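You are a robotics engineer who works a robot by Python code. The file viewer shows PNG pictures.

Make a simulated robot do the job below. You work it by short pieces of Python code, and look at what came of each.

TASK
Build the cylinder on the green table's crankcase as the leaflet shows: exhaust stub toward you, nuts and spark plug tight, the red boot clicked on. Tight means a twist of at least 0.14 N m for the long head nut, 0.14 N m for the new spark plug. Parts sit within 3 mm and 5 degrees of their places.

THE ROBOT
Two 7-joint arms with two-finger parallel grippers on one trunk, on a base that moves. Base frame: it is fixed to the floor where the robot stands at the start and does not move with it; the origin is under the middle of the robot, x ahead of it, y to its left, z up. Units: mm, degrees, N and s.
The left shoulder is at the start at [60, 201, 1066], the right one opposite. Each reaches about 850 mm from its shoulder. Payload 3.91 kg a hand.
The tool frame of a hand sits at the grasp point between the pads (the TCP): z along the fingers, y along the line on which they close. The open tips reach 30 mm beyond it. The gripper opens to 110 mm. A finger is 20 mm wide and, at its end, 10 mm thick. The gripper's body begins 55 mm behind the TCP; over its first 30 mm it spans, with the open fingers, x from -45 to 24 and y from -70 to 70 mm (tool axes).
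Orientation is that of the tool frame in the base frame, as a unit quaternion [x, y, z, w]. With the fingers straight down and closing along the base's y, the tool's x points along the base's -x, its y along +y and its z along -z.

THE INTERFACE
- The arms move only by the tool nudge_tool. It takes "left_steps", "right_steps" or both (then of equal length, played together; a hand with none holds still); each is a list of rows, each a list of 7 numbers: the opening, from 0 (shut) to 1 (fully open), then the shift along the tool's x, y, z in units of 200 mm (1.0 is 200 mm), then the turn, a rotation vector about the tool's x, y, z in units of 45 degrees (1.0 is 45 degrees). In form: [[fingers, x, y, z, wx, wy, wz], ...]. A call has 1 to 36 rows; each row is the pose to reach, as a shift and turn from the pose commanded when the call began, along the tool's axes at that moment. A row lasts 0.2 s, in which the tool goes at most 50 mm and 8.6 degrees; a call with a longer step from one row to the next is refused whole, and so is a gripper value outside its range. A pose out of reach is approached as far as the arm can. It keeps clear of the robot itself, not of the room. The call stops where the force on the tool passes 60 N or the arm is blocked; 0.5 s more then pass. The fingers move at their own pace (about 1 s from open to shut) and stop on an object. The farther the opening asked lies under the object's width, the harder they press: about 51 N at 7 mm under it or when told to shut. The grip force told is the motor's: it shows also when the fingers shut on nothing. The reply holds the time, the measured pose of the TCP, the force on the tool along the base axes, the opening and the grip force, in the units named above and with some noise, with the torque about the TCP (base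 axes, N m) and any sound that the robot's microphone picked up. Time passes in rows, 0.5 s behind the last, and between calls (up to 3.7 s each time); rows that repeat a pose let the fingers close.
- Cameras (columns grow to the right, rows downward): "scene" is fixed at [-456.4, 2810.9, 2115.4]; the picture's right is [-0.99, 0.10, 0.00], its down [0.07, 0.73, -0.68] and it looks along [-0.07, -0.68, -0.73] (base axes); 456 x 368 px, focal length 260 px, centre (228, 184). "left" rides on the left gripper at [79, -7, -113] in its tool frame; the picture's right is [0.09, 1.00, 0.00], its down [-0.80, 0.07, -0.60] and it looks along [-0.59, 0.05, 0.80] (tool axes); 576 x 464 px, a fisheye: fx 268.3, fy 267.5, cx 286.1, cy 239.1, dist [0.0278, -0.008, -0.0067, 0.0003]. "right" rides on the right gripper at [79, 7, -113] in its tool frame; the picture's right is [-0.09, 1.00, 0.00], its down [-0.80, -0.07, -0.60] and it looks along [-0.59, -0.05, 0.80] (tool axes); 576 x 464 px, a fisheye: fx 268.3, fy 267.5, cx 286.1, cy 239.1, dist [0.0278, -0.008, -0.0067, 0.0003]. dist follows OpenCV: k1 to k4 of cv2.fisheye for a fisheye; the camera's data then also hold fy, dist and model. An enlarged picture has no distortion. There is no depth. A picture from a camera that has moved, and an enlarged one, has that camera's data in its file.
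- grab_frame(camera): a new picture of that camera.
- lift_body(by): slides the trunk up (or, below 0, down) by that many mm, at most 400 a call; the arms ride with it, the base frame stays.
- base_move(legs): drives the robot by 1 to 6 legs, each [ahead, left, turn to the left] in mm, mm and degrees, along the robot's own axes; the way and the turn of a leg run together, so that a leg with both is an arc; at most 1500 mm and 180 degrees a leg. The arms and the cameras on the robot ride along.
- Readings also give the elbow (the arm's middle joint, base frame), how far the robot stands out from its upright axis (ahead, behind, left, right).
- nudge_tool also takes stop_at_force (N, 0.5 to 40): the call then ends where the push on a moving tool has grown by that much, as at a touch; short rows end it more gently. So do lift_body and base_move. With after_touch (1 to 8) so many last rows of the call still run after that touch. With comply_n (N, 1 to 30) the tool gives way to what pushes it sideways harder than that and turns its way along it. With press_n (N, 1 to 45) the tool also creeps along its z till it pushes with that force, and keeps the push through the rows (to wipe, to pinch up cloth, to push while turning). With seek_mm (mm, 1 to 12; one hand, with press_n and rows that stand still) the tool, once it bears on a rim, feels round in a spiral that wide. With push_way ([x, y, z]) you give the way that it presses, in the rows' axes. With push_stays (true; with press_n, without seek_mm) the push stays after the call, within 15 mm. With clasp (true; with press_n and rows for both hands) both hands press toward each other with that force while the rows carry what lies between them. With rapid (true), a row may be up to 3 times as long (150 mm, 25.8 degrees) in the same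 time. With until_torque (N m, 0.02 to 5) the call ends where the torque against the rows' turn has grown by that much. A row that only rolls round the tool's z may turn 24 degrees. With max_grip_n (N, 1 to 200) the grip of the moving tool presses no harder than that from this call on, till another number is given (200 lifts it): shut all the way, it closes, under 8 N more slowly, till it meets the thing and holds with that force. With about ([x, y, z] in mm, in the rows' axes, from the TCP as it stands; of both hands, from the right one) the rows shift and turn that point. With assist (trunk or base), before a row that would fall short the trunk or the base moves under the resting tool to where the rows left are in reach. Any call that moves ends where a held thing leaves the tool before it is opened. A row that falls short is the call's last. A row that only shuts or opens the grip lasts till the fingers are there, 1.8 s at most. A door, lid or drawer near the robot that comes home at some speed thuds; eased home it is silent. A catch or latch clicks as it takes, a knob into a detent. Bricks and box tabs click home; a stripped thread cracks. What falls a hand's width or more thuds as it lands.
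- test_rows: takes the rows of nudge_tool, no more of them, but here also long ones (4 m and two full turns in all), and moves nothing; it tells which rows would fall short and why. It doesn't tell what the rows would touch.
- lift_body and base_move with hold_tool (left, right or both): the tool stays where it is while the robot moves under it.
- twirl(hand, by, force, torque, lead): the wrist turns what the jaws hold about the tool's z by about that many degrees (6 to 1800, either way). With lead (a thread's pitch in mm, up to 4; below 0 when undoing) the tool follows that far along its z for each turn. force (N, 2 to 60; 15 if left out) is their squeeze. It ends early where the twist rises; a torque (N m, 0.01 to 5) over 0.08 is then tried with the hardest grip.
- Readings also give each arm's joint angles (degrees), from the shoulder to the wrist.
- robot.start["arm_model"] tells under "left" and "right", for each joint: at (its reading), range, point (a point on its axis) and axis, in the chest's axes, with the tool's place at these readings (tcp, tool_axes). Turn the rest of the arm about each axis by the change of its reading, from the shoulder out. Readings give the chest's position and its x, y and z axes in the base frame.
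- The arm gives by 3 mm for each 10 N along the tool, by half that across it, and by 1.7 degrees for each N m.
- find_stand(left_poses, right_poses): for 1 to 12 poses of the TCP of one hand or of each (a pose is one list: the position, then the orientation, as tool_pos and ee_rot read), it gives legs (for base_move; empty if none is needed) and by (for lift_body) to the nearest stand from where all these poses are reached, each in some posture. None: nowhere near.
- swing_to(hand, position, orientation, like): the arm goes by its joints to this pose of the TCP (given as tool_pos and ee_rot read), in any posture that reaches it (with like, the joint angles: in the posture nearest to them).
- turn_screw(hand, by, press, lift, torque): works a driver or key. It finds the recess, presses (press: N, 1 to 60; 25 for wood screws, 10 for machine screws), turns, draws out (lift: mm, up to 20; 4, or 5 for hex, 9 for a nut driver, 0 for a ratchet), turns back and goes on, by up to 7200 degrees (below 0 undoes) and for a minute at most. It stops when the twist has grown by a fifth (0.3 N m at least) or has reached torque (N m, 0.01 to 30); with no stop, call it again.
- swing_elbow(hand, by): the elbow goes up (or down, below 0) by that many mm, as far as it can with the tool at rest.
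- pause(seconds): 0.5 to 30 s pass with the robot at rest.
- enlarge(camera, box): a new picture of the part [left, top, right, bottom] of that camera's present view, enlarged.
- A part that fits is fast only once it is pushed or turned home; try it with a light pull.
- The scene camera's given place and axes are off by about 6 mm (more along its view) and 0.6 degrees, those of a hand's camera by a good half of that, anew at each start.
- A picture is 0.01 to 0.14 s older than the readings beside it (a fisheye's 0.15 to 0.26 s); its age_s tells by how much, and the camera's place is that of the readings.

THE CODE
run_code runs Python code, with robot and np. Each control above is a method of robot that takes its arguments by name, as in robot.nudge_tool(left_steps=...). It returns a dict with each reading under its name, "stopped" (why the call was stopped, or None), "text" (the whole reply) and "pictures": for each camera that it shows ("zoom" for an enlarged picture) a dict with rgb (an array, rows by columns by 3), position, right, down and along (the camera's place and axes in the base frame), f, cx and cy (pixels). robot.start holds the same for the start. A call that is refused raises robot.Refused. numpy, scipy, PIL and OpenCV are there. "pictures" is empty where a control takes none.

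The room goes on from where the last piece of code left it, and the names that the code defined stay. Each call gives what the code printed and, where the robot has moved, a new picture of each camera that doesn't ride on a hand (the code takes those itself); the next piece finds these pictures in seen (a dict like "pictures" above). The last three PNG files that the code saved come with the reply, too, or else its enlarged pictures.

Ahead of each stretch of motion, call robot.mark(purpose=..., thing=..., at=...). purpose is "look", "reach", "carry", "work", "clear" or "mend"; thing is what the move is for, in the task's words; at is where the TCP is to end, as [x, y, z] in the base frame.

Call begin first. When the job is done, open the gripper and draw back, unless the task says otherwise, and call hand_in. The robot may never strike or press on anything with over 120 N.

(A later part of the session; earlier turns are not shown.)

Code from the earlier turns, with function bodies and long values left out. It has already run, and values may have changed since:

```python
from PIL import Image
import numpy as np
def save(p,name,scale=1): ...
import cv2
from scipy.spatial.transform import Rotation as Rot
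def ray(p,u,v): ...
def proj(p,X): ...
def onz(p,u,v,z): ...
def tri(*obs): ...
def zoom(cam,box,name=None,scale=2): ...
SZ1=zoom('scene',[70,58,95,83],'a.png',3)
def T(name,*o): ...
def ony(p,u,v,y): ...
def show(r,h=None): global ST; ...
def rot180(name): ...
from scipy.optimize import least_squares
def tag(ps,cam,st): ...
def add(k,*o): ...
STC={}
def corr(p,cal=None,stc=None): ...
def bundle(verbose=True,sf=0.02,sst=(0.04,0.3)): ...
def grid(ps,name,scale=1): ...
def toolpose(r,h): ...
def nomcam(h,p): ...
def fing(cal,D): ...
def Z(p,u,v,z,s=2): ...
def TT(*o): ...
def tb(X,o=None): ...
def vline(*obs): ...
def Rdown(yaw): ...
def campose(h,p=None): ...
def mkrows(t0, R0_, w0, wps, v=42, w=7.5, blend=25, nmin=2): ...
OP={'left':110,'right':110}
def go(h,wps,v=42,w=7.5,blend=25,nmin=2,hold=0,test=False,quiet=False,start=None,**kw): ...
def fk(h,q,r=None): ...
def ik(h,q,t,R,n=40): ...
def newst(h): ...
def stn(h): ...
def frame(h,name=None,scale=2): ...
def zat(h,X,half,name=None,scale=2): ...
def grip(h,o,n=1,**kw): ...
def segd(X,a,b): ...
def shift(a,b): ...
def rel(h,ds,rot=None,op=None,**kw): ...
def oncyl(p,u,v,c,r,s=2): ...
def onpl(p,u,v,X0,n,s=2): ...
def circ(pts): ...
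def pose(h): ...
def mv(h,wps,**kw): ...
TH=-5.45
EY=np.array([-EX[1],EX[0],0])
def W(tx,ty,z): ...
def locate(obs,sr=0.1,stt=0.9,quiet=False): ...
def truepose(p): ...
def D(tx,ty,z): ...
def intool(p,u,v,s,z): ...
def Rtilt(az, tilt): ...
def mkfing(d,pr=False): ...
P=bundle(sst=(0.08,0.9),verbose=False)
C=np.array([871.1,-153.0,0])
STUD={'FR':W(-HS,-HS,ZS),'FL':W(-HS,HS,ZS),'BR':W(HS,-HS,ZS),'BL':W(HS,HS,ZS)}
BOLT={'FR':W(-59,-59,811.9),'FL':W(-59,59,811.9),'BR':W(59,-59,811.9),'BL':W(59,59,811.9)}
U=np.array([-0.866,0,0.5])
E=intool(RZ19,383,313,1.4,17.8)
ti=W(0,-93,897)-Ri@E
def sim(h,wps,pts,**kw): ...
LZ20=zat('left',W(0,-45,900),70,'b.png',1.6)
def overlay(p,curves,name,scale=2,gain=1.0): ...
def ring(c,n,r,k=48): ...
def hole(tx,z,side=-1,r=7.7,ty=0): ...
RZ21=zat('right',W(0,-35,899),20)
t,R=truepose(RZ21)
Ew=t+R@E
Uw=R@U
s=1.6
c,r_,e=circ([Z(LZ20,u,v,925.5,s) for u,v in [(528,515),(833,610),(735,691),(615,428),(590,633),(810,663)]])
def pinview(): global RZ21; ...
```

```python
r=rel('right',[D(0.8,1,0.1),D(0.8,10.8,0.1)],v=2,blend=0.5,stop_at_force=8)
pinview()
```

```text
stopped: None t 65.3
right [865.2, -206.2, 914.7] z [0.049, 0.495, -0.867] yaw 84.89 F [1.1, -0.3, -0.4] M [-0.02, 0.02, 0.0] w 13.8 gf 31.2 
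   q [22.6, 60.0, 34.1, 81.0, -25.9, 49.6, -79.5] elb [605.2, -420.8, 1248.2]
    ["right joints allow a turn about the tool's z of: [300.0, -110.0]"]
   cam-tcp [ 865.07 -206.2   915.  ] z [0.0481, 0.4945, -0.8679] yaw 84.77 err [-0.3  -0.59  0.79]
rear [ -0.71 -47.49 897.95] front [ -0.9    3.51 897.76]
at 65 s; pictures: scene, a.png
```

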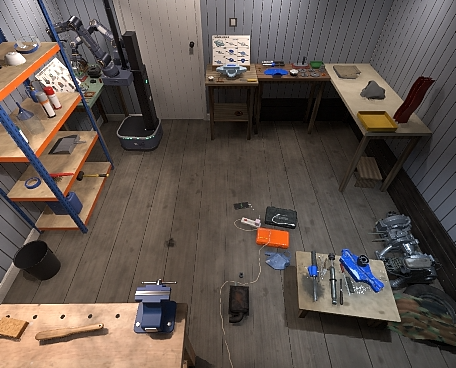

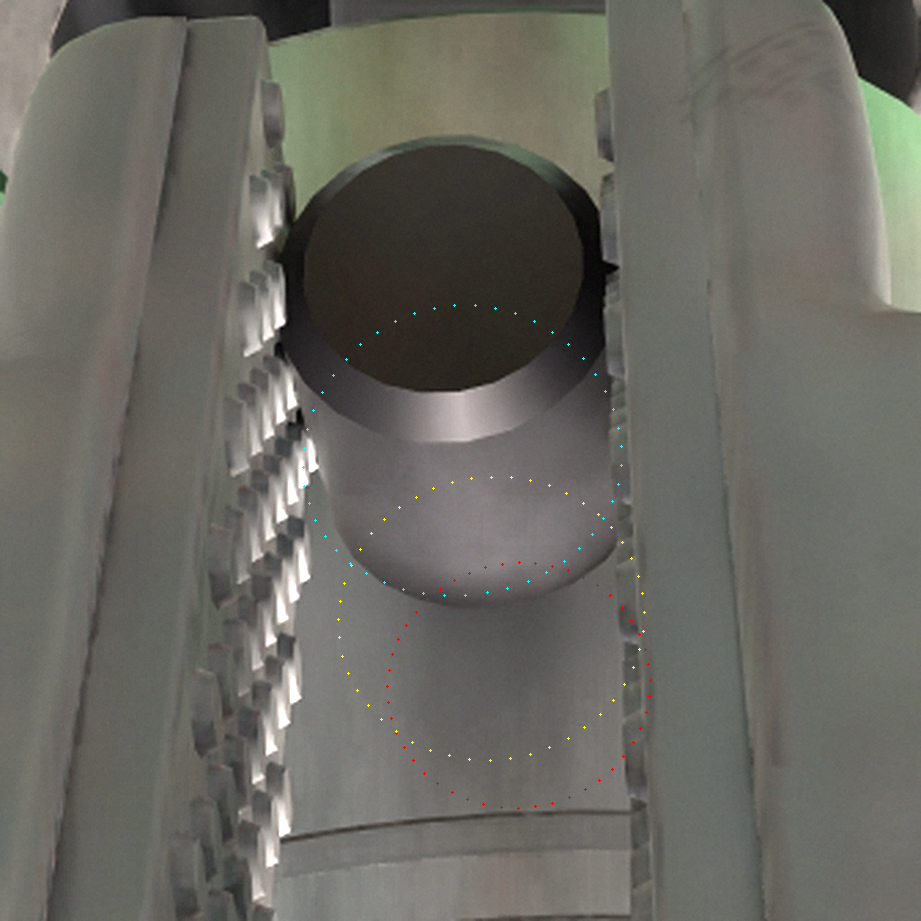

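```python
t,R=pose('right')
def row(R,o,dw,rv=(0,0,0)): return [o/110]+[float(a) for a in R.T@np.array(dw,float)/200]+[float(a) for a in R.T@np.array(rv,float)/45]
rows=[row(R,20,[0,0,0])]*3+[row(R,20,D(0,-5,0.8)),row(R,20,D(0.3,-14,2.4)),row(R,20,D(0.5,-21,3.5)),row(R,20,D(0.5,-23,3.5)),row(R,0,D(0.5,-23,3.5))]
r=robot.nudge_tool(right_steps=rows,max_grip_n=15); show(r,'right'); newst('right'); newst('left'); OP['right']=0
RZ22=zat('right',W(0,-40,897),28,'a.png',1.4); t,R=truepose(RZ22); print('edge',tb(t+R@[-9.7,0,29.7]))
LZ22=zat('left',W(0,-30,900),50,'b.png',1.3)
```

```text
stopped: None t 68.9
right [863.6, -228.7, 917.1] z [0.045, 0.498, -0.866] yaw 84.73 F [0.9, 0.2, 0.1] M [-0.02, 0.02, 0.01] w 0.1 gf 11.5 
   q [25.1, 59.3, 34.6, 79.8, -25.2, 52.1, -82.2] elb [594.3, -432.1, 1243.7]
    ["right joints allow a turn about the tool's z of: [300.0, -110.0]"]
edge [ -0.67 -52.74 897.25]
at 69 s; pictures: scene, a.png, b.png
```

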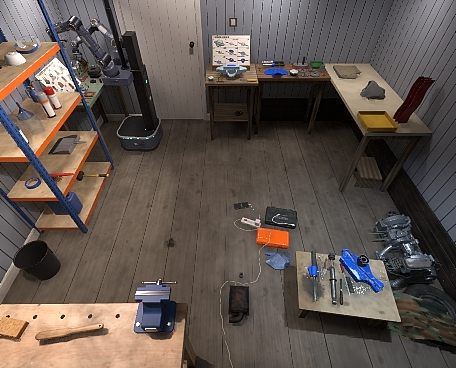

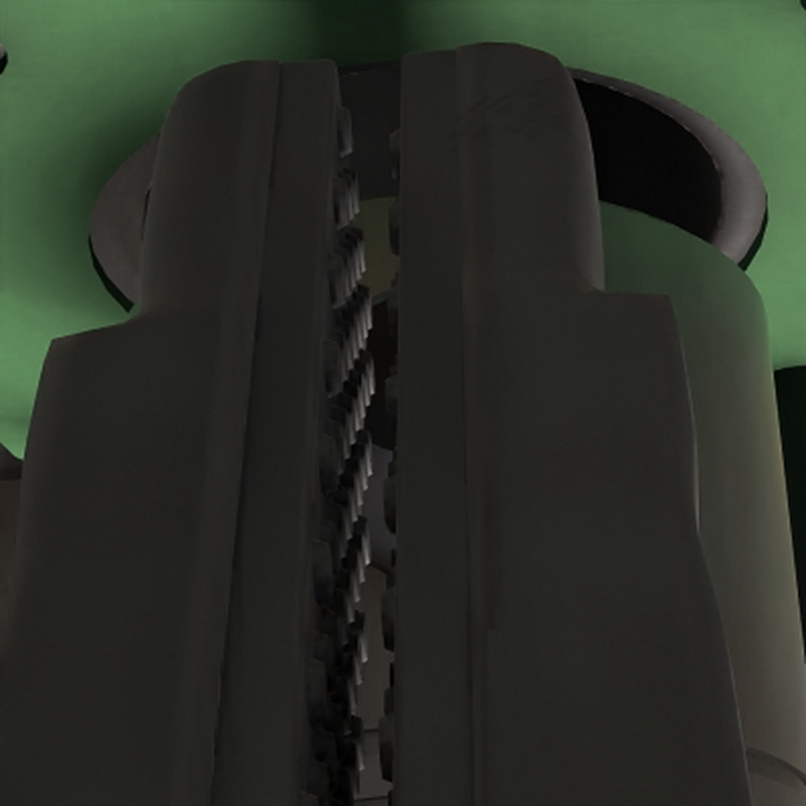

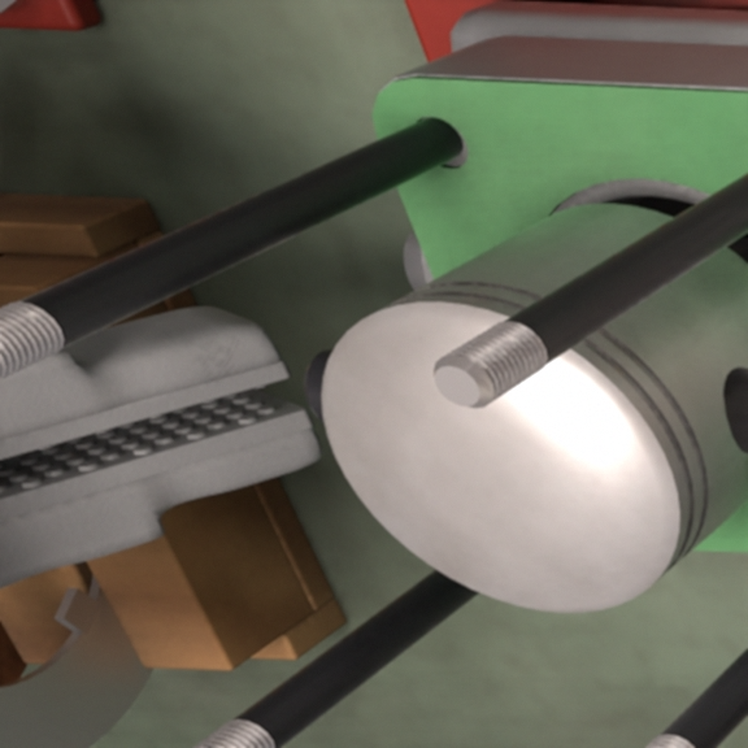

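```python
r=rel('right',[D(0.2,27.3,0)],v=2.5,blend=0.5,stop_at_force=9)
def endview():
    global RZ22,LZ22
    RZ22=zat('right',W(0,-30,885),55); t,R=truepose(RZ22); print('edge',tb(t+R@[-9.7,0,29.7]))
    LZ22=zat('left',W(0,10,900),40); grid([RZ22,LZ22],'a.png',1.4)
endview()
```

```text
stopped: None t 71.7
right [866.6, -202.7, 919.3] z [0.043, 0.497, -0.867] yaw 84.91 F [0.4, -0.4, 0.3] M [-0.01, 0.0, -0.02] w 0.1 gf 12.3 
   q [22.0, 59.8, 34.0, 80.6, -25.4, 50.1, -79.1] elb [605.8, -422.0, 1249.1]
    ["right joints allow a turn about the tool's z of: [300.0, -110.0]"]
   cam-tcp [ 867.16 -203.04  919.25] z [0.0441, 0.4954, -0.8675] yaw 84.74 err [ 1.   -1.62  1.12]
edge [  0.72 -27.   898.31]
at 72 s; pictures: scene, a.png
```

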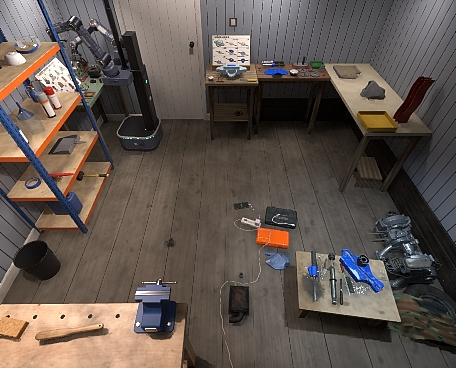

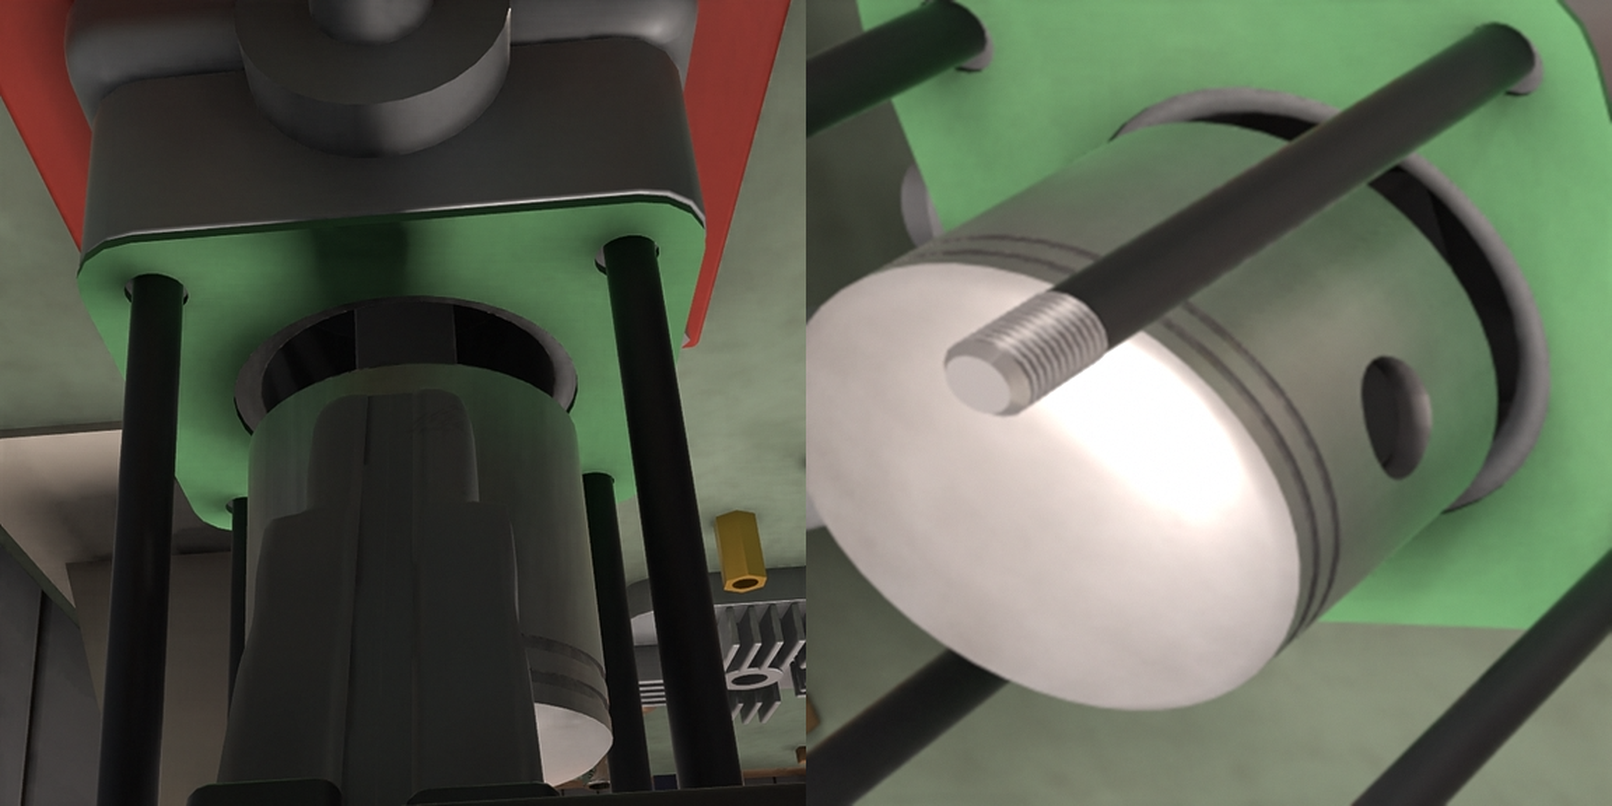

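```python
LZ23=zat('left',W(0,27,897),12); LZ24=zat('left',W(0,0,930),70)
overlay(LZ23,[],'a.png',1.4,1.6)
locate([(LZ22,977-806,384,1.4,STUD['FL'])])
a=tb(Z(LZ22,625,415,889.8,1.4)); b=tb(Z(LZ22,593,415,891.4,1.4)); print(a,b,a[1]-b[1])
```

```text
locate L27 [ 0.05 -0.01  0.02  0.21  0.52 -0.33] res [ 0. -0.]
[  2.46  29.42 889.8 ] [  1.95  26.21 891.4 ] 3.2060993488481095
at 72 s; pictures: a.png
```

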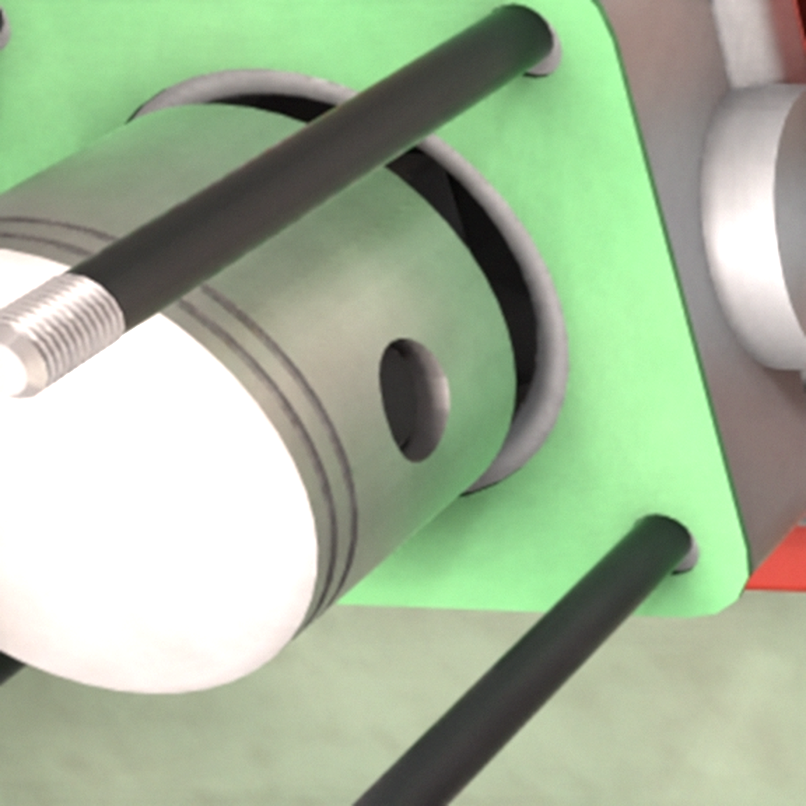

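```python
CY=np.mean([P['cy%d'%i] for i in (1,2,3,4)],0); d=(P['cy3']-P['cy1'])+(P['cy4']-P['cy2']); d2=(P['cy2']-P['cy1'])+(P['cy4']-P['cy3'])
cyaw=(np.degrees(np.arctan2(d[1],d[0]))-np.degrees(np.arctan2(d2[0],d2[1])))/2; print(CY,cyaw)
Rc=Rdown(cyaw); gc=CY-42.4*Rc[:,1]+[0,0,13]; print(gc)
t,R=pose('right')
robot.mark(purpose='reach',thing='cylinder',at=list(map(float,gc.round())))
wp=[(t+D(0,-35,25),R,5),(t+D(-30,-50,50),Rtilt(255,-25),15),(gc+[0,0,50],Rc,44),(gc+[0,0,27],Rc,44)]
mv('right',wp,test=True,blend=20)
r=mv('right',wp,blend=20,max_grip_n=200)
RZ23=zat('right',CY,75,'a.png',1.6); RZ24=zat('right',W(0,-10,900),50); LZ25=zat('left',CY,85); grid([RZ24,LZ25],'b.png',1.4)
```

```text
[ 710.06 -197.8   884.47] -7.763153714212422
[ 704.33 -239.81  897.47]
17 every row is in reach
stopped: None t 75.6
right [704.1, -238.0, 923.7] z [0.006, 0.002, -1.0] yaw -7.8 F [-0.5, -0.6, 0.9] M [0.0, -0.04, 0.01] w 43.9 gf 0.1 
   q [-15.4, 36.9, -11.8, 118.5, -26.8, 29.4, 27.8] elb [554.2, -292.9, 1398.6]
    ["right joints allow a turn about the tool's z of: [220.0, -230.0]"]
   cam-tcp [ 704.96 -238.17  923.62] z [0.0058, 0.002, -1.0] yaw -7.86 err [ 0.63  1.64 -0.85]
at 76 s; pictures: scene, a.png, b.png
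```

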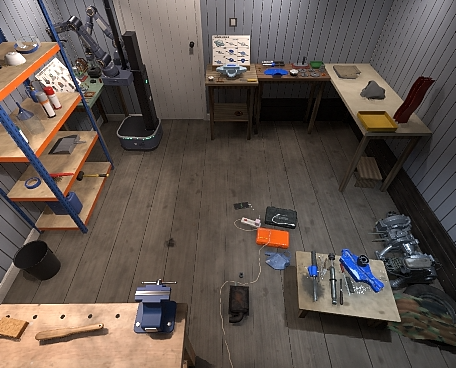

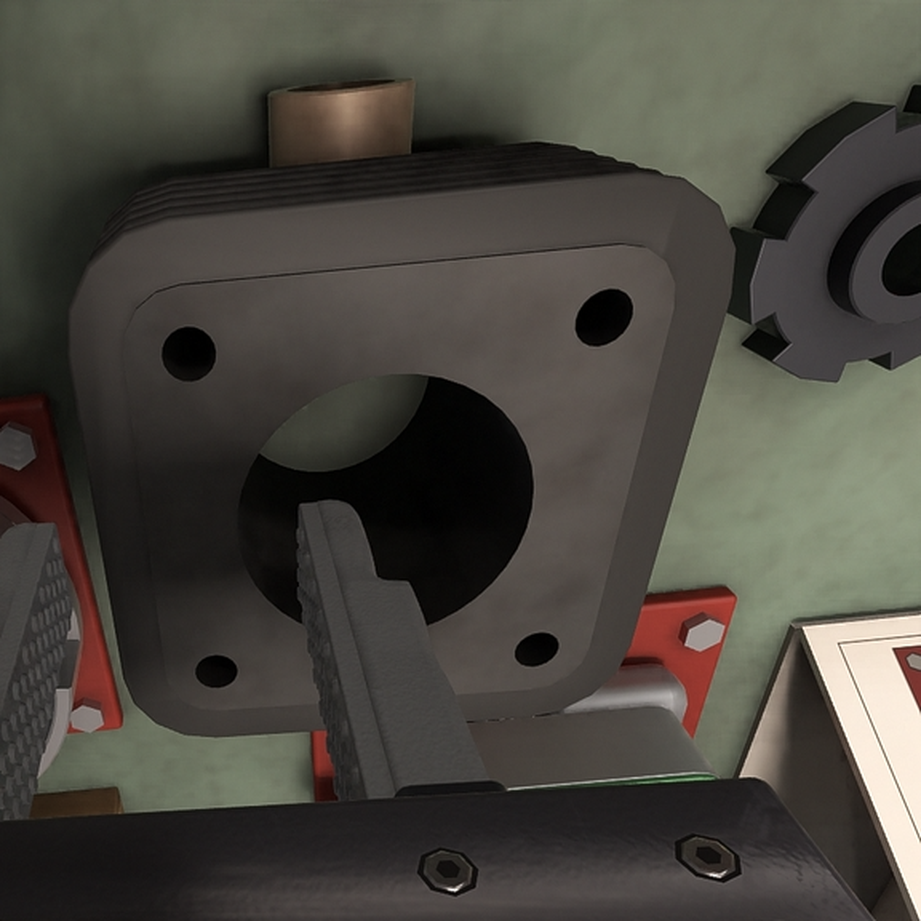

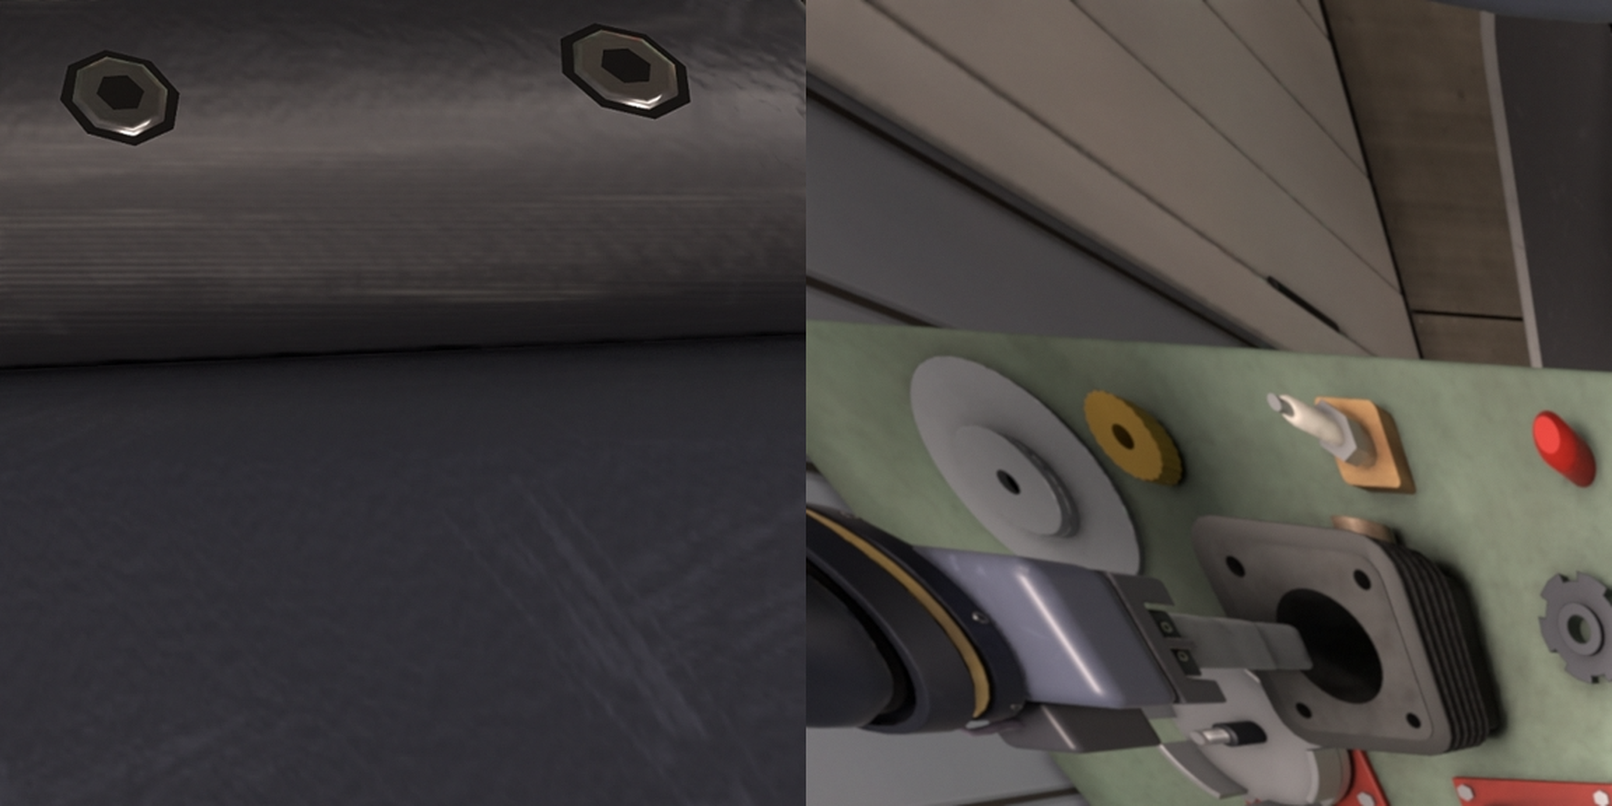

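```python
SQ=np.array([[-35.5,-35.5,0],[-35.5,35.5,0],[35.5,-35.5,0],[35.5,35.5,0]])  # FR, FL, BR, BL
def sqfit(obs,t0,R0_,tool=False,flat=None):
    def f(x):
        R=Rot.from_rotvec(np.radians(x[3:])).as_matrix()@R0_; res=[]
        for p,s,uv in obs:
            q=corr(nomcam(p['cam'],p)) if tool else corr(p)
            for X,o in zip(SQ,uv):
                if o is not None: res.append(proj(q,t0+x[:3]+R@X)-np.array(o)/s)
        if flat: res.append(x[3:5]/flat)
        return np.concatenate(res)
    o=least_squares(f,np.zeros(6)); print('fit t',t0+o.x[:3],'rot',o.x[3:],'res',np.abs(o.fun).max().round(2))
    return t0+o.x[:3],Rot.from_rotvec(np.radians(o.x[3:])).as_matrix()@R0_
s=1.6; uv=[(189,354),(604,318),(216,671),(537,649)]
FLIP=np.diag([-1.,1,-1])
ct,cR=sqfit([(RZ23,s,uv)],np.array([0,40,40.]),FLIP,tool=True)
t,R=locate([(RZ23,*u,s,P['cy%d'%(i+1)]) for i,u in enumerate(uv)]+[(RZ23,703,635,s,BOLT['FL'])]); print(t,R.T@(CY-t))
print('bore',circ([Z(RZ23,u,v,884.5,s) for u,v in [(238,520),(533,485),(400,374),(430,626),(290,412),(500,410),(280,610)]]))
print('hole',np.linalg.norm(Z(RZ23,162,355,884.5,s)-Z(RZ23,216,353,884.5,s)))
print('fin edge',[Rc.T@(Z(RZ23,u,v,881.5,s)-CY) for u,v in [(85,450),(108,590),(690,420),(400,191)]])
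print('fins z',[ony(corr(SZ1),1150/3,v/3,-141)[2].round(1) for v in (592,600,632,640,668,705,742,778)],ony(corr(SZ1),1150/3,570/3,-151)[2],ony(corr(SZ1),1200/3,903/3,-151)[2])
```

```text
fit t [ 0.73 40.09 38.12] rot [-0.01  0.41 -0.12] res 0.26
locate R22 [ 0.01 -0.01  0.04  0.12  0.33 -1.04] res [ 0.3  0.2 -0.4 -0.4  0.4  0.  -0.4  0.   0.2  0.1]
[ 705.11 -237.77  922.58] [ 0.74 40.15 38.23]
bore (array([ 710.14, -197.94]), np.float64(29.029910651775783), array([-0.34, -0.09, -0.14,  0.36,  0.63, -0.21, -0.22]))
hole 9.44322964331946
fin edge [array([ 18.15, -57.05,   2.97]), array([-13.76, -57.25,   2.97]), array([14.27, 56.86,  2.97]), array([57.31,  0.18,  2.97])]
fins z [np.float64(882.0), np.float64(880.0), np.float64(872.3), np.float64(870.3), np.float64(863.5), np.float64(854.5), np.float64(845.4), np.float64(836.5)] 883.1118302138309 800.3538116139121
at 76 s; pictures: none, as the robot has not moved
```

```python
dw=R@np.array([0.7,-2.3,0]); dw[2]=0
r=rel('right',[dw+[0,0,-8],dw+[0,0,-25.3]],rot=[-0.1,0.3,0],op=38,v=12,blend=4)
RZ25=zat('right',CY,75)
def findholes(p,Xs,tool=False,rad=4.7):
    q=corr(nomcam(p['cam'],p)) if tool else corr(p); g=cv2.GaussianBlur(np.asarray(p['rgb']).astype(np.float32).mean(2),(3,3),0); out=[]
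    for X in Xs:
        uv=proj(q,X); rp=max(np.linalg.norm(proj(q,X+d)-uv) for d in ([rad,0,0],[0,rad,0])); k=int(rp*1.9)
        u0,v0=int(uv[0])-k,int(uv[1])-k; w=g[max(v0,0):v0+2*k,max(u0,0):u0+2*k]; u0=max(u0,0); v0=max(v0,0)
        th=(np.percentile(w,4)+np.median(w))/2; n,lab,st,ce=cv2.connectedComponentsWithStats((w<th).astype(np.uint8))
        c=[i for i in range(1,n) if st[i,4]>rp*rp]
        if not c: out.append(None); continue
        i=min(c,key=lambda i:np.linalg.norm(ce[i]+[u0,v0]-uv)); out.append(tuple(ce[i]+[u0+.5,v0+.5]))
    return out
uv=findholes(RZ25,np.array([0,42.4,13])+SQ@FLIP.T,tool=True); ct,cR=sqfit([(RZ25,1,uv)],np.array([0,42,13.]),FLIP,tool=True)
if abs(ct[0])<1.6 and abs(ct[1]-42.4)<2 and 11.5<ct[2]<14.5:
    r=grip('right',0,max_grip_n=200)
    RZ25=zat('right',CY,75); uv=findholes(RZ25,ct+SQ@FLIP.T,tool=True); ct,cR=sqfit([(RZ25,1,uv)],np.array([0,42,13.]),FLIP,tool=True)
    robot.mark(purpose='carry',thing='cylinder',at=list(map(float,W(0,-42.4,959).round())))
    r=rel('right',[[0,0,14]],v=6,hold=2)
    RZ25=zat('right',CY+[0,0,10],75); uv=findholes(RZ25,ct+SQ@FLIP.T,tool=True); ct,cR=sqfit([(RZ25,1,uv)],np.array([0,42,13.]),FLIP,tool=True)
grid([RZ25,zat('scene',CY+[0,0,-20],100)],'a.png',1.4)
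```

```text
stopped: None t 76.9
right [702.2, -240.9, 898.2] z [-0.002, 0.002, -1.0] yaw -7.68 F [-1.1, 1.0, -0.8] M [0.0, -0.02, 0.0] w 38.0 gf 0.0 
   q [-14.3, 41.1, -12.7, 118.2, -27.5, 25.6, 28.0] elb [576.2, -289.3, 1384.0]
    ["right joints allow a turn about the tool's z of: [230.0, -230.0]"]
   cam-tcp [ 702.38 -239.67  897.76] z [-0.0033, 0.0044, -1.0] yaw -7.70 err [-1.58  0.68 -0.55]
fit t [-1.69 42.66 12.75] rot [ 0.06 -0.23 -0.09] res 0.03
at 77 s; pictures: scene, a.png
```

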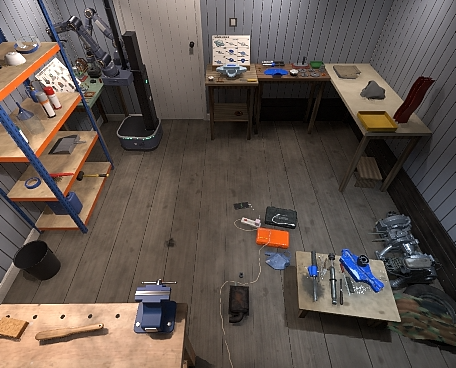

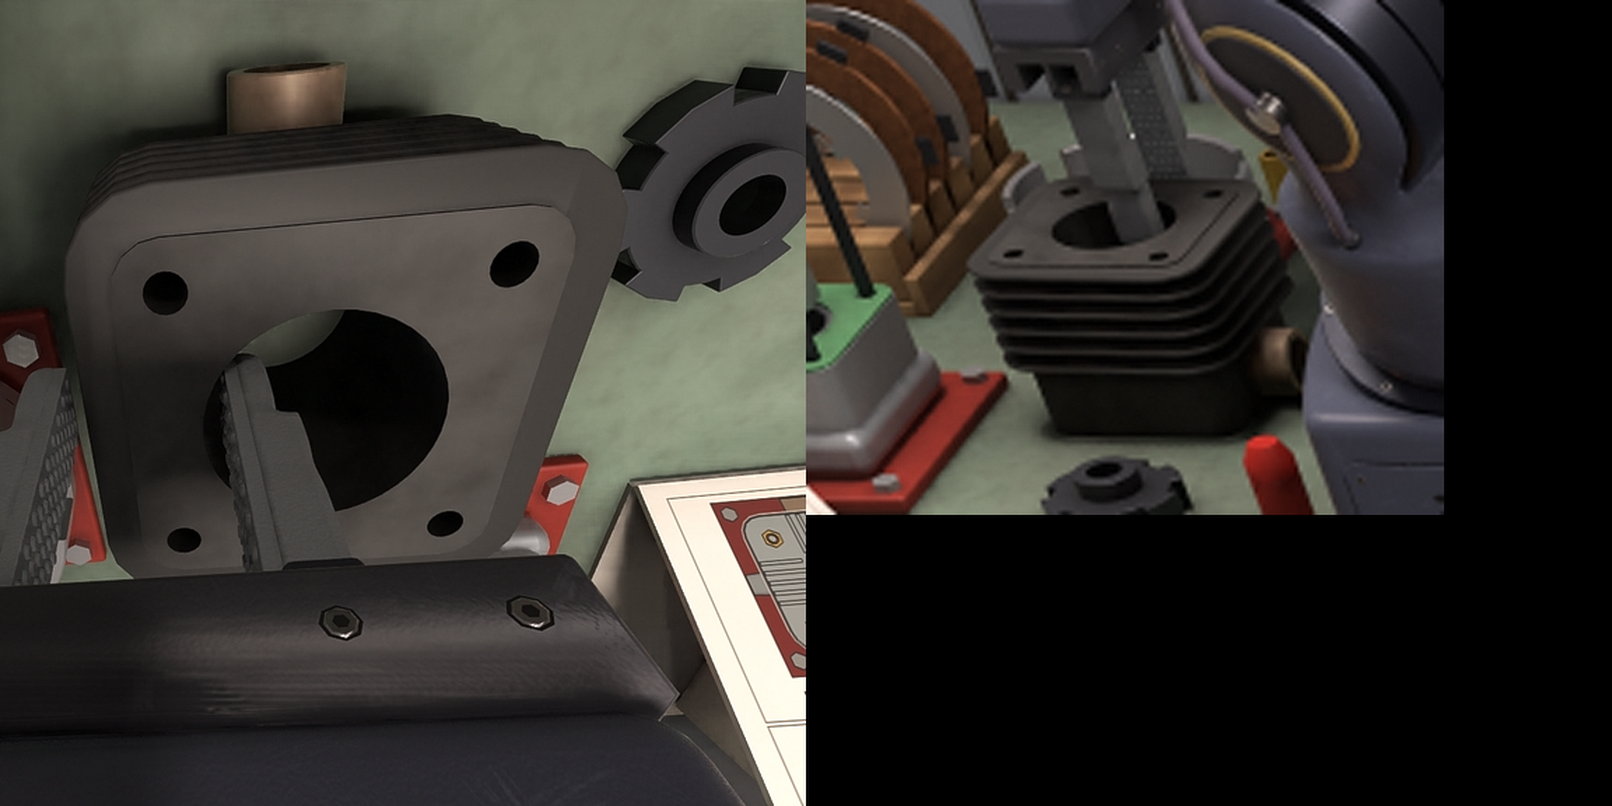

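```python
d=[-1.3/200,0,0]
r=robot.nudge_tool(right_steps=[[38/110]+d+[0,0,0],[38/110]+d+[0,0,0],[0.0]+d+[0,0,0]],max_grip_n=200); OP['right']=0; show(r,'right'); newst('right'); newst('left')
def cylfit():
    global RZ25,ct,cR
    t,R=pose('right'); RZ25=zat('right',t+R@ct,75); uv=findholes(RZ25,ct+SQ@cR.T,tool=True); ct,cR=sqfit([(RZ25,1,uv)],np.array([0,42,13.]),FLIP,tool=True)
cylfit()
robot.mark(purpose='carry',thing='cylinder',at=list(map(float,W(0,-42.4,959).round())))
if 24<r['right_grip_width']<31:
    r=rel('right',[[0,0,14]],v=6,hold=2); cylfit()
grid([RZ25,zat('scene',CY+[0,0,-20],100)],'a.png',1.4)
```

```text
stopped: None t 78.0
right [704.4, -238.8, 896.0] z [-0.004, 0.004, -1.0] yaw -7.68 F [-0.5, -0.1, -0.2] M [-0.02, 0.0, 0.01] w 29.6 gf 51.0 
   q [-14.2, 41.2, -12.5, 117.8, -27.4, 25.9, 27.9] elb [577.2, -286.4, 1383.1]
    ["right joints allow a turn about the tool's z of: [230.0, -230.0]"]
fit t [ 0.38 42.1  12.4 ] rot [ 0.06 -0.28 -0.05] res 0.04
stopped: None t 80.1
right [704.8, -242.5, 912.7] z [-0.002, -0.006, -1.0] yaw -7.68 F [1.3, 0.1, -22.9] M [-1.02, 0.14, -0.01] w 29.6 gf 50.9 
   q [-15.1, 38.6, -12.5, 118.2, -27.3, 28.2, 27.8] elb [563.7, -291.0, 1392.1]
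    ["right joints allow a turn about the tool's z of: [220.0, -230.0]"]
   cam-tcp [ 704.86 -242.74  911.37] z [-0.0016, -0.005, -1.0] yaw -7.77 err [ 1.71 -2.79 -0.75]
fit t [ 0.36 42.21 12.81] rot [ 0.45 -0.25 -0.04] res 0.0
at 80 s; pictures: scene, a.png
```

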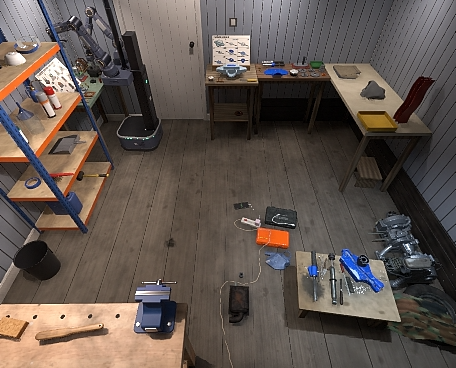

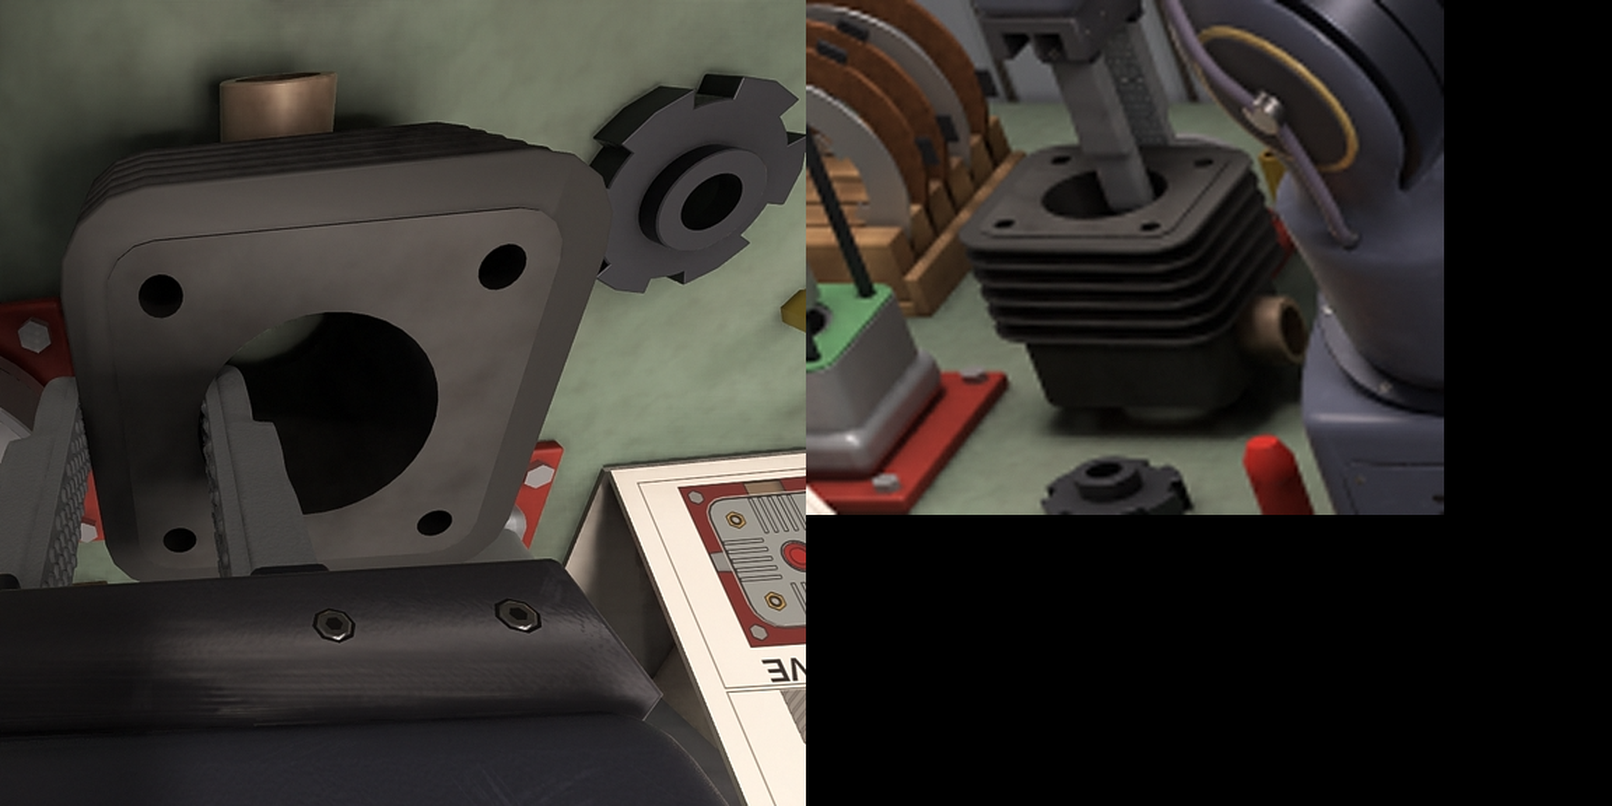

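```python
r=rel('right',[[0,0,16]],v=6); cylfit()
```

```text
stopped: None t 82.4
right [704.4, -241.5, 927.4] z [-0.002, 0.0, -1.0] yaw -7.57 F [0.3, 0.7, -23.9] M [-0.98, 0.14, 0.01] w 29.6 gf 50.5 
   q [-15.0, 35.9, -11.4, 118.2, -26.5, 31.1, 26.9] elb [549.2, -292.2, 1402.9]
    ["right joints allow a turn about the tool's z of: [220.0, -230.0]"]
   cam-tcp [ 705.73 -241.02  927.39] z [-0.0039, 0.0008, -1.0] yaw -7.65 err [0.88 1.72 0.02]
fit t [ 0.36 42.19 12.85] rot [ 0.48 -0.22 -0.03] res 0.03
at 82 s; pictures: scene, 295_zoom.png
```

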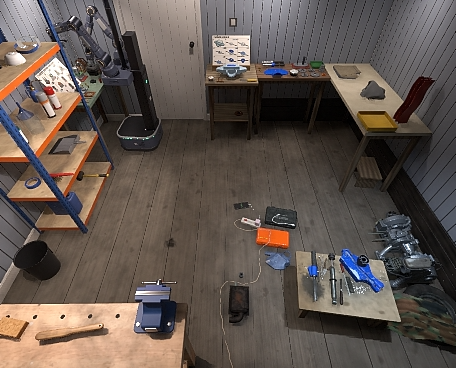

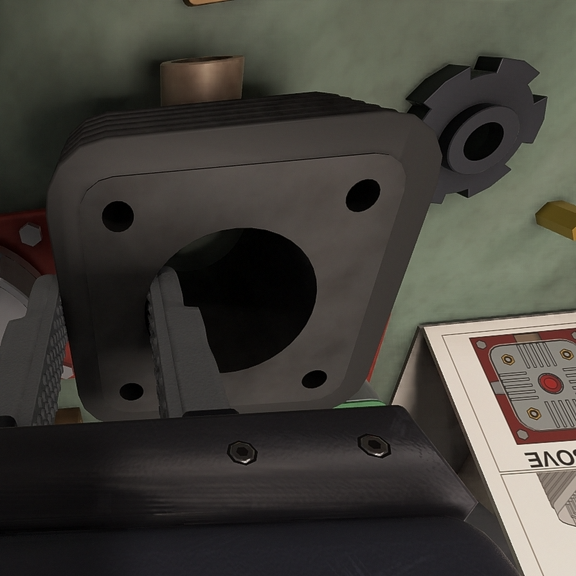

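```python
RW=Rot.from_euler('z',TH,degrees=True).as_matrix()
Rt=RW@cR.T
def tcp_for(X): return np.array(X)-Rt@ct
wp=[(tcp_for([735,-190,1082]),Rt,None),(tcp_for(C+[0,0,1084]),Rt,None),(tcp_for(C+[0,0,1069]),Rt,None)]
mv('right',wp,v=16,blend=22,test=True)
r=mv('right',wp,v=16,blend=22); cylfit()
RZ26=zat('right',W(-50,0,950),110,'a.png',1.8); LZ26=zat('left',W(0,20,980),100,'b.png',1.8)
```

```text
23 every row is in reach
stopped: None t 88.1
right [866.9, -194.6, 1081.0] z [-0.001, 0.01, -1.0] yaw -5.85 F [0.7, 0.0, -23.7] M [-1.0, 0.08, 0.02] w 29.6 gf 51.5 
   q [-19.5, 41.9, -3.4, 73.8, -17.3, 70.9, 19.6] elb [574.3, -268.0, 1389.8]
    ["right joints allow a turn about the tool's z of: [200.0, -210.0]"]
   cam-tcp [ 866.63 -194.79 1081.03] z [-0.0014, 0.0107, -0.9999] yaw -5.81 err [-0.84  0.35 -0.47]
fit t [ 0.33 42.19 12.92] rot [ 0.54 -0.21 -0.03] res 0.01
at 88 s; pictures: scene, a.png, b.png
```

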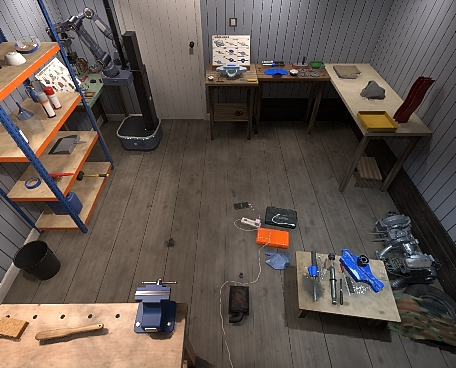

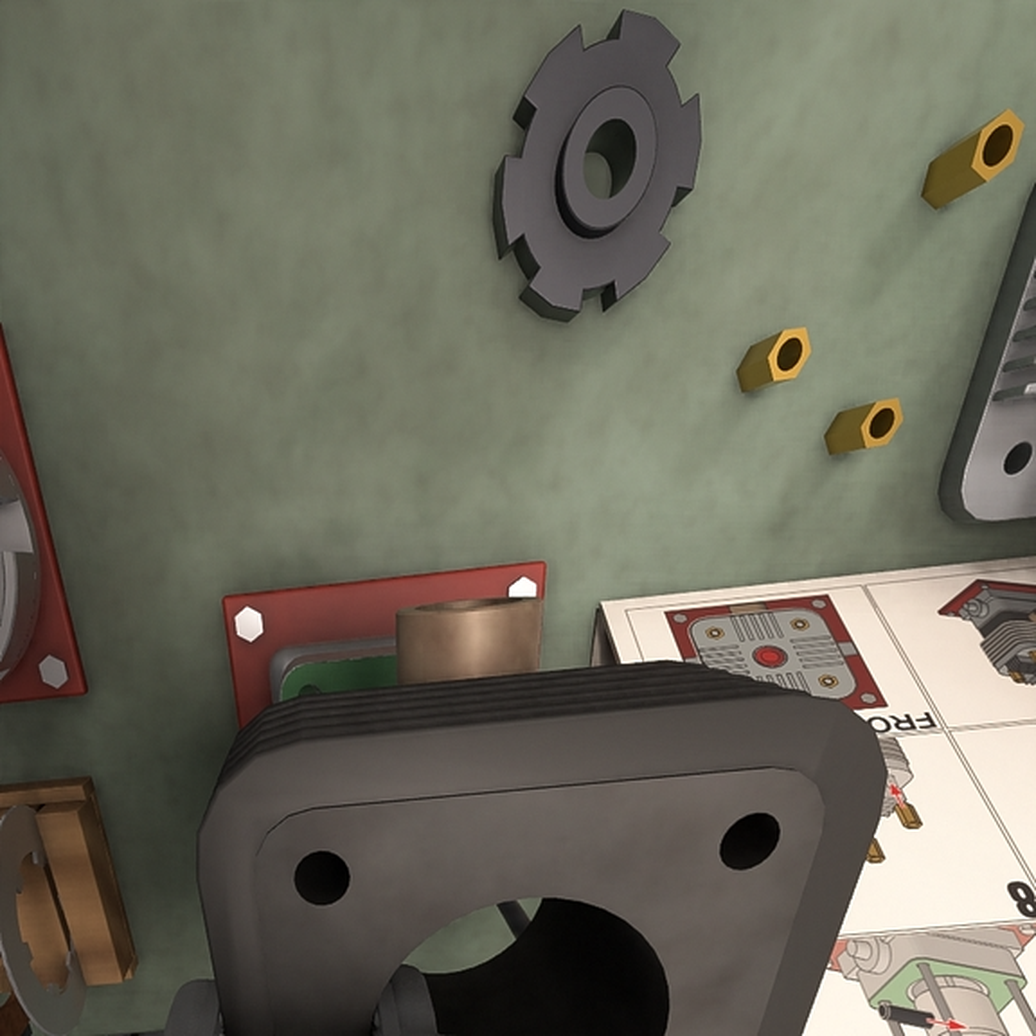

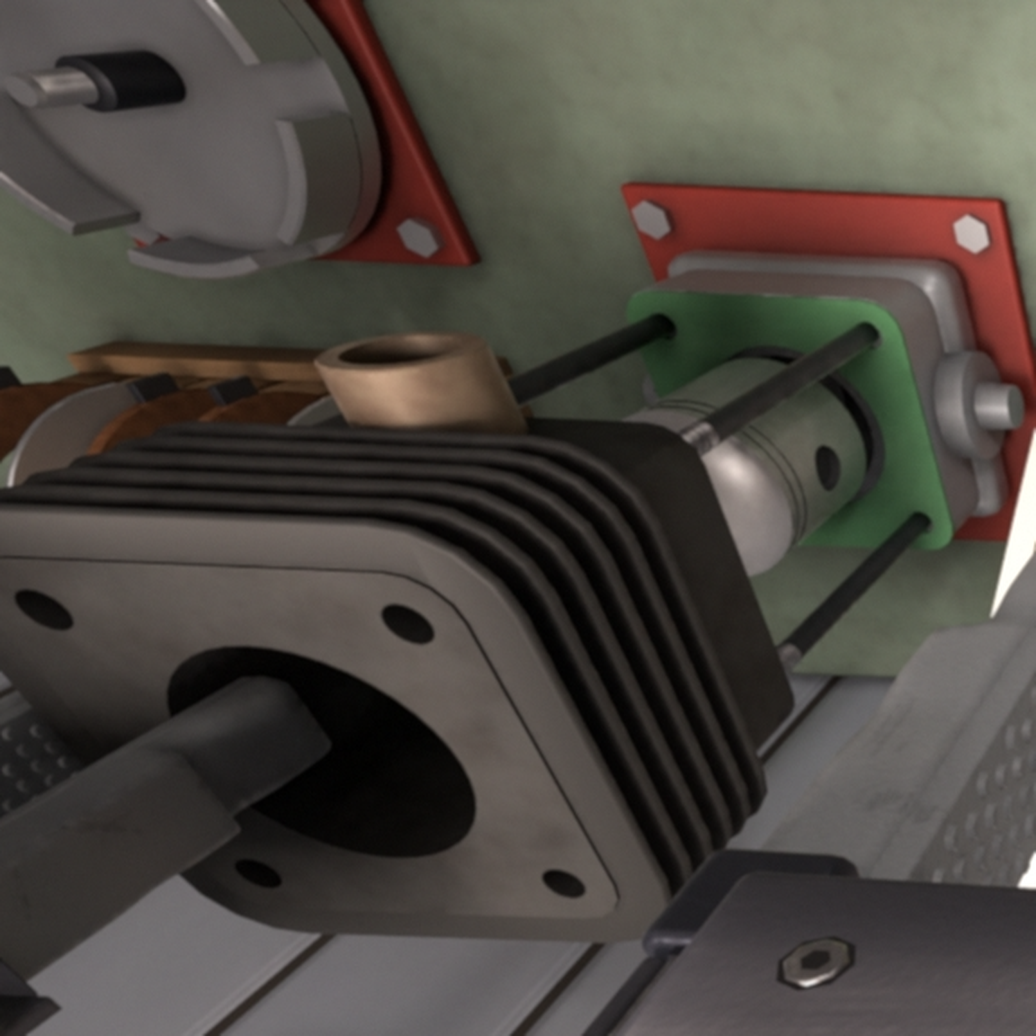

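```python
def joint(h,world,held,lines=(),sr=0.08,stt=0.9):
    # world: (pic,u,v,s,X); held: (pic,u,v,s,X in the tool frame of hand h); lines: (pic,u,v,s,xy of a vertical line)
    sts=sorted({o[0]['st'] for o in list(world)+list(held)+list(lines)}|{stn(h)}); ph=frame(h)
    def f(x):
        for i,s_ in enumerate(sts): STC[s_]=x[6*i:6*i+6].copy()
        t,R=truepose(ph); res=[(proj(corr(p),X)-np.array([u,v])/s)/0.6 for p,u,v,s,X in world]+[(proj(corr(p),t+R@X)-np.array([u,v])/s)/0.6 for p,u,v,s,X in held]
        for p,u,v,s,X in lines:
            o,d=ray(corr(p),u/s,v/s); n=np.array([-d[1],d[0]]); res.append([n@(X[:2]-o[:2])/np.linalg.norm(n)/0.25])
        return np.concatenate(res+[x/np.tile([sr]*3+[stt]*3,len(sts))])
    o=least_squares(f,np.zeros(6*len(sts))); f(o.x); print('joint',o.x,'res',o.fun[:-len(o.x)].round(1))
    return truepose(ph)
s=1.8
def cylreport(t,R):
    Rw=R@cR; print('top',tb(t+R@ct),'bottom',tb(t+R@ct-85*Rw[:,2]),'rot',np.degrees(Rot.from_matrix(RW.T@Rw).as_rotvec()))
cylreport(*pose('right'))
t,R=joint('right',[(RZ26,249,625,s,BOLT['FR']),(RZ26,790,353,s,P['nutA']),(RZ26,882,423,s,P['nutB']),(RZ26,998,145,s,P['nutC']),(RZ26,1018,458,s,P['hd3']),(LZ26,650,220,s,BOLT['FR']),(LZ26,971,234,s,BOLT['FL'])],
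  [(LZ26,*uv,s,ct+cR@X) for uv,X in zip([(45,610),(408,624),(259,873),(564,884)],SQ)],[(LZ26,700,437,s,STUD['FL']),(LZ26,792,655,s,STUD['BL']),(LZ26,530,384,s,STUD['FR'])])
cylreport(t,R)
overlay(LZ26,[[STUD[k]-[0,0,z] for k in STUD for z in range(0,116,4)],[t+R@(ct+cR@X) for X in SQ]],'a.png',1.6,1.5);
```

```text
top [  -0.44    0.4  1068.54] bottom [ -0.34   0.48 983.54] rot [ 0.05 -0.07 -0.34]
joint [ 0.08  0.02 -0.09 -0.74  0.39 -0.21  0.05 -0.02  0.06  0.09  0.31 -1.54] res [-0.7 -0.2 -0.1  0.5  0.2 -0.4 -1.   0.9  1.8 -0.9  0.7 -0.8  0.9 -0.2
 -0.6 -0.4  0.4  0.3 -0.3  0.4  0.4 -0.   1.4 -2.9  1.1]
top [  -0.52    0.81 1067.07] bottom [ -0.4    0.99 982.07] rot [ 0.12 -0.08 -0.27]
at 88 s; pictures: a.png
```

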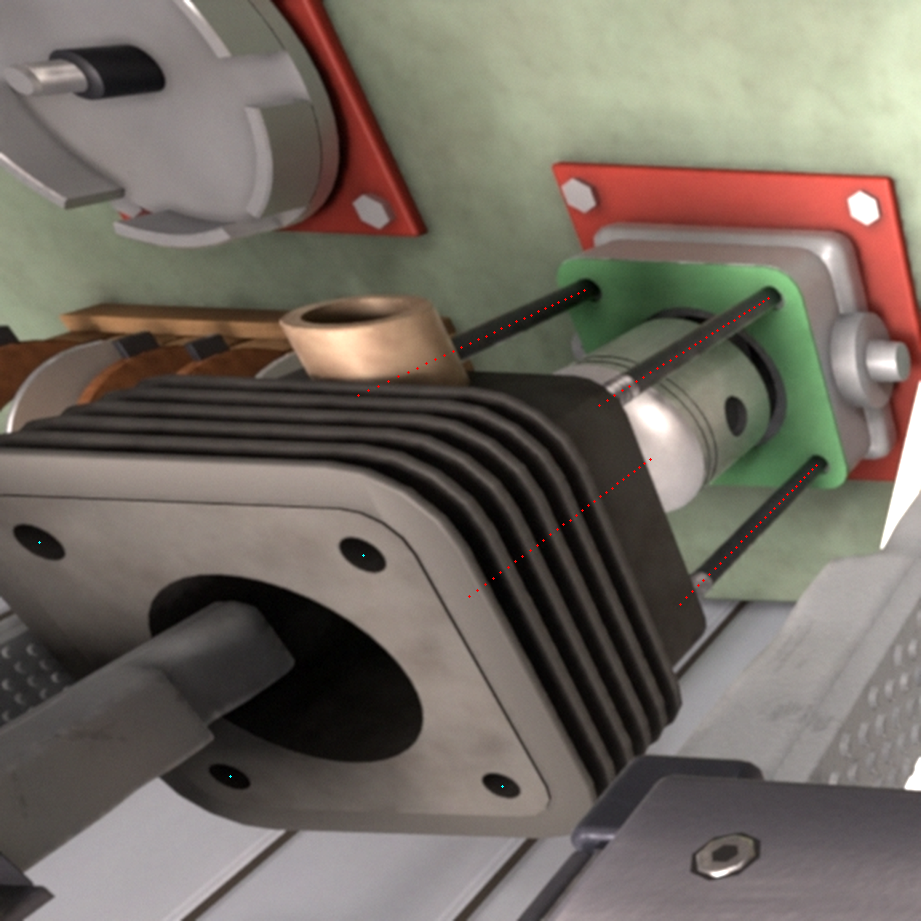

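```python
r=rel('right',[D(0.3,-0.6,-3),D(0.3,-0.6,-48)],rot=[0,0,0.2],v=3,blend=1,stop_at_force=10); cylfit(); cylreport(*pose('right'))
LZ26=zat('left',W(0,20,960),100,'a.png',1.4)
```

```text
stopped: None t 92.3
right [865.1, -196.2, 1033.5] z [-0.002, 0.008, -1.0] yaw -5.27 F [0.6, 0.1, -24.1] M [-0.91, 0.01, -0.12] w 29.6 gf 51.1 
   q [-18.0, 44.9, -4.1, 77.6, -17.9, 63.8, 19.6] elb [589.0, -265.8, 1380.4]
    ["right joints allow a turn about the tool's z of: [200.0, -210.0]"]
   cam-tcp [ 864.63 -195.58 1032.92] z [-0.0033, 0.0091, -1.0] yaw -5.37 err [-2.24 -0.16 -0.12]
fit t [ 0.33 42.2  12.97] rot [ 0.5  -0.23 -0.03] res 0.03
top [  -2.59   -0.98 1020.6 ] bottom [ -2.55  -1.01 935.6 ] rot [-0.02 -0.03  0.15]
at 92 s; pictures: scene, a.png
```

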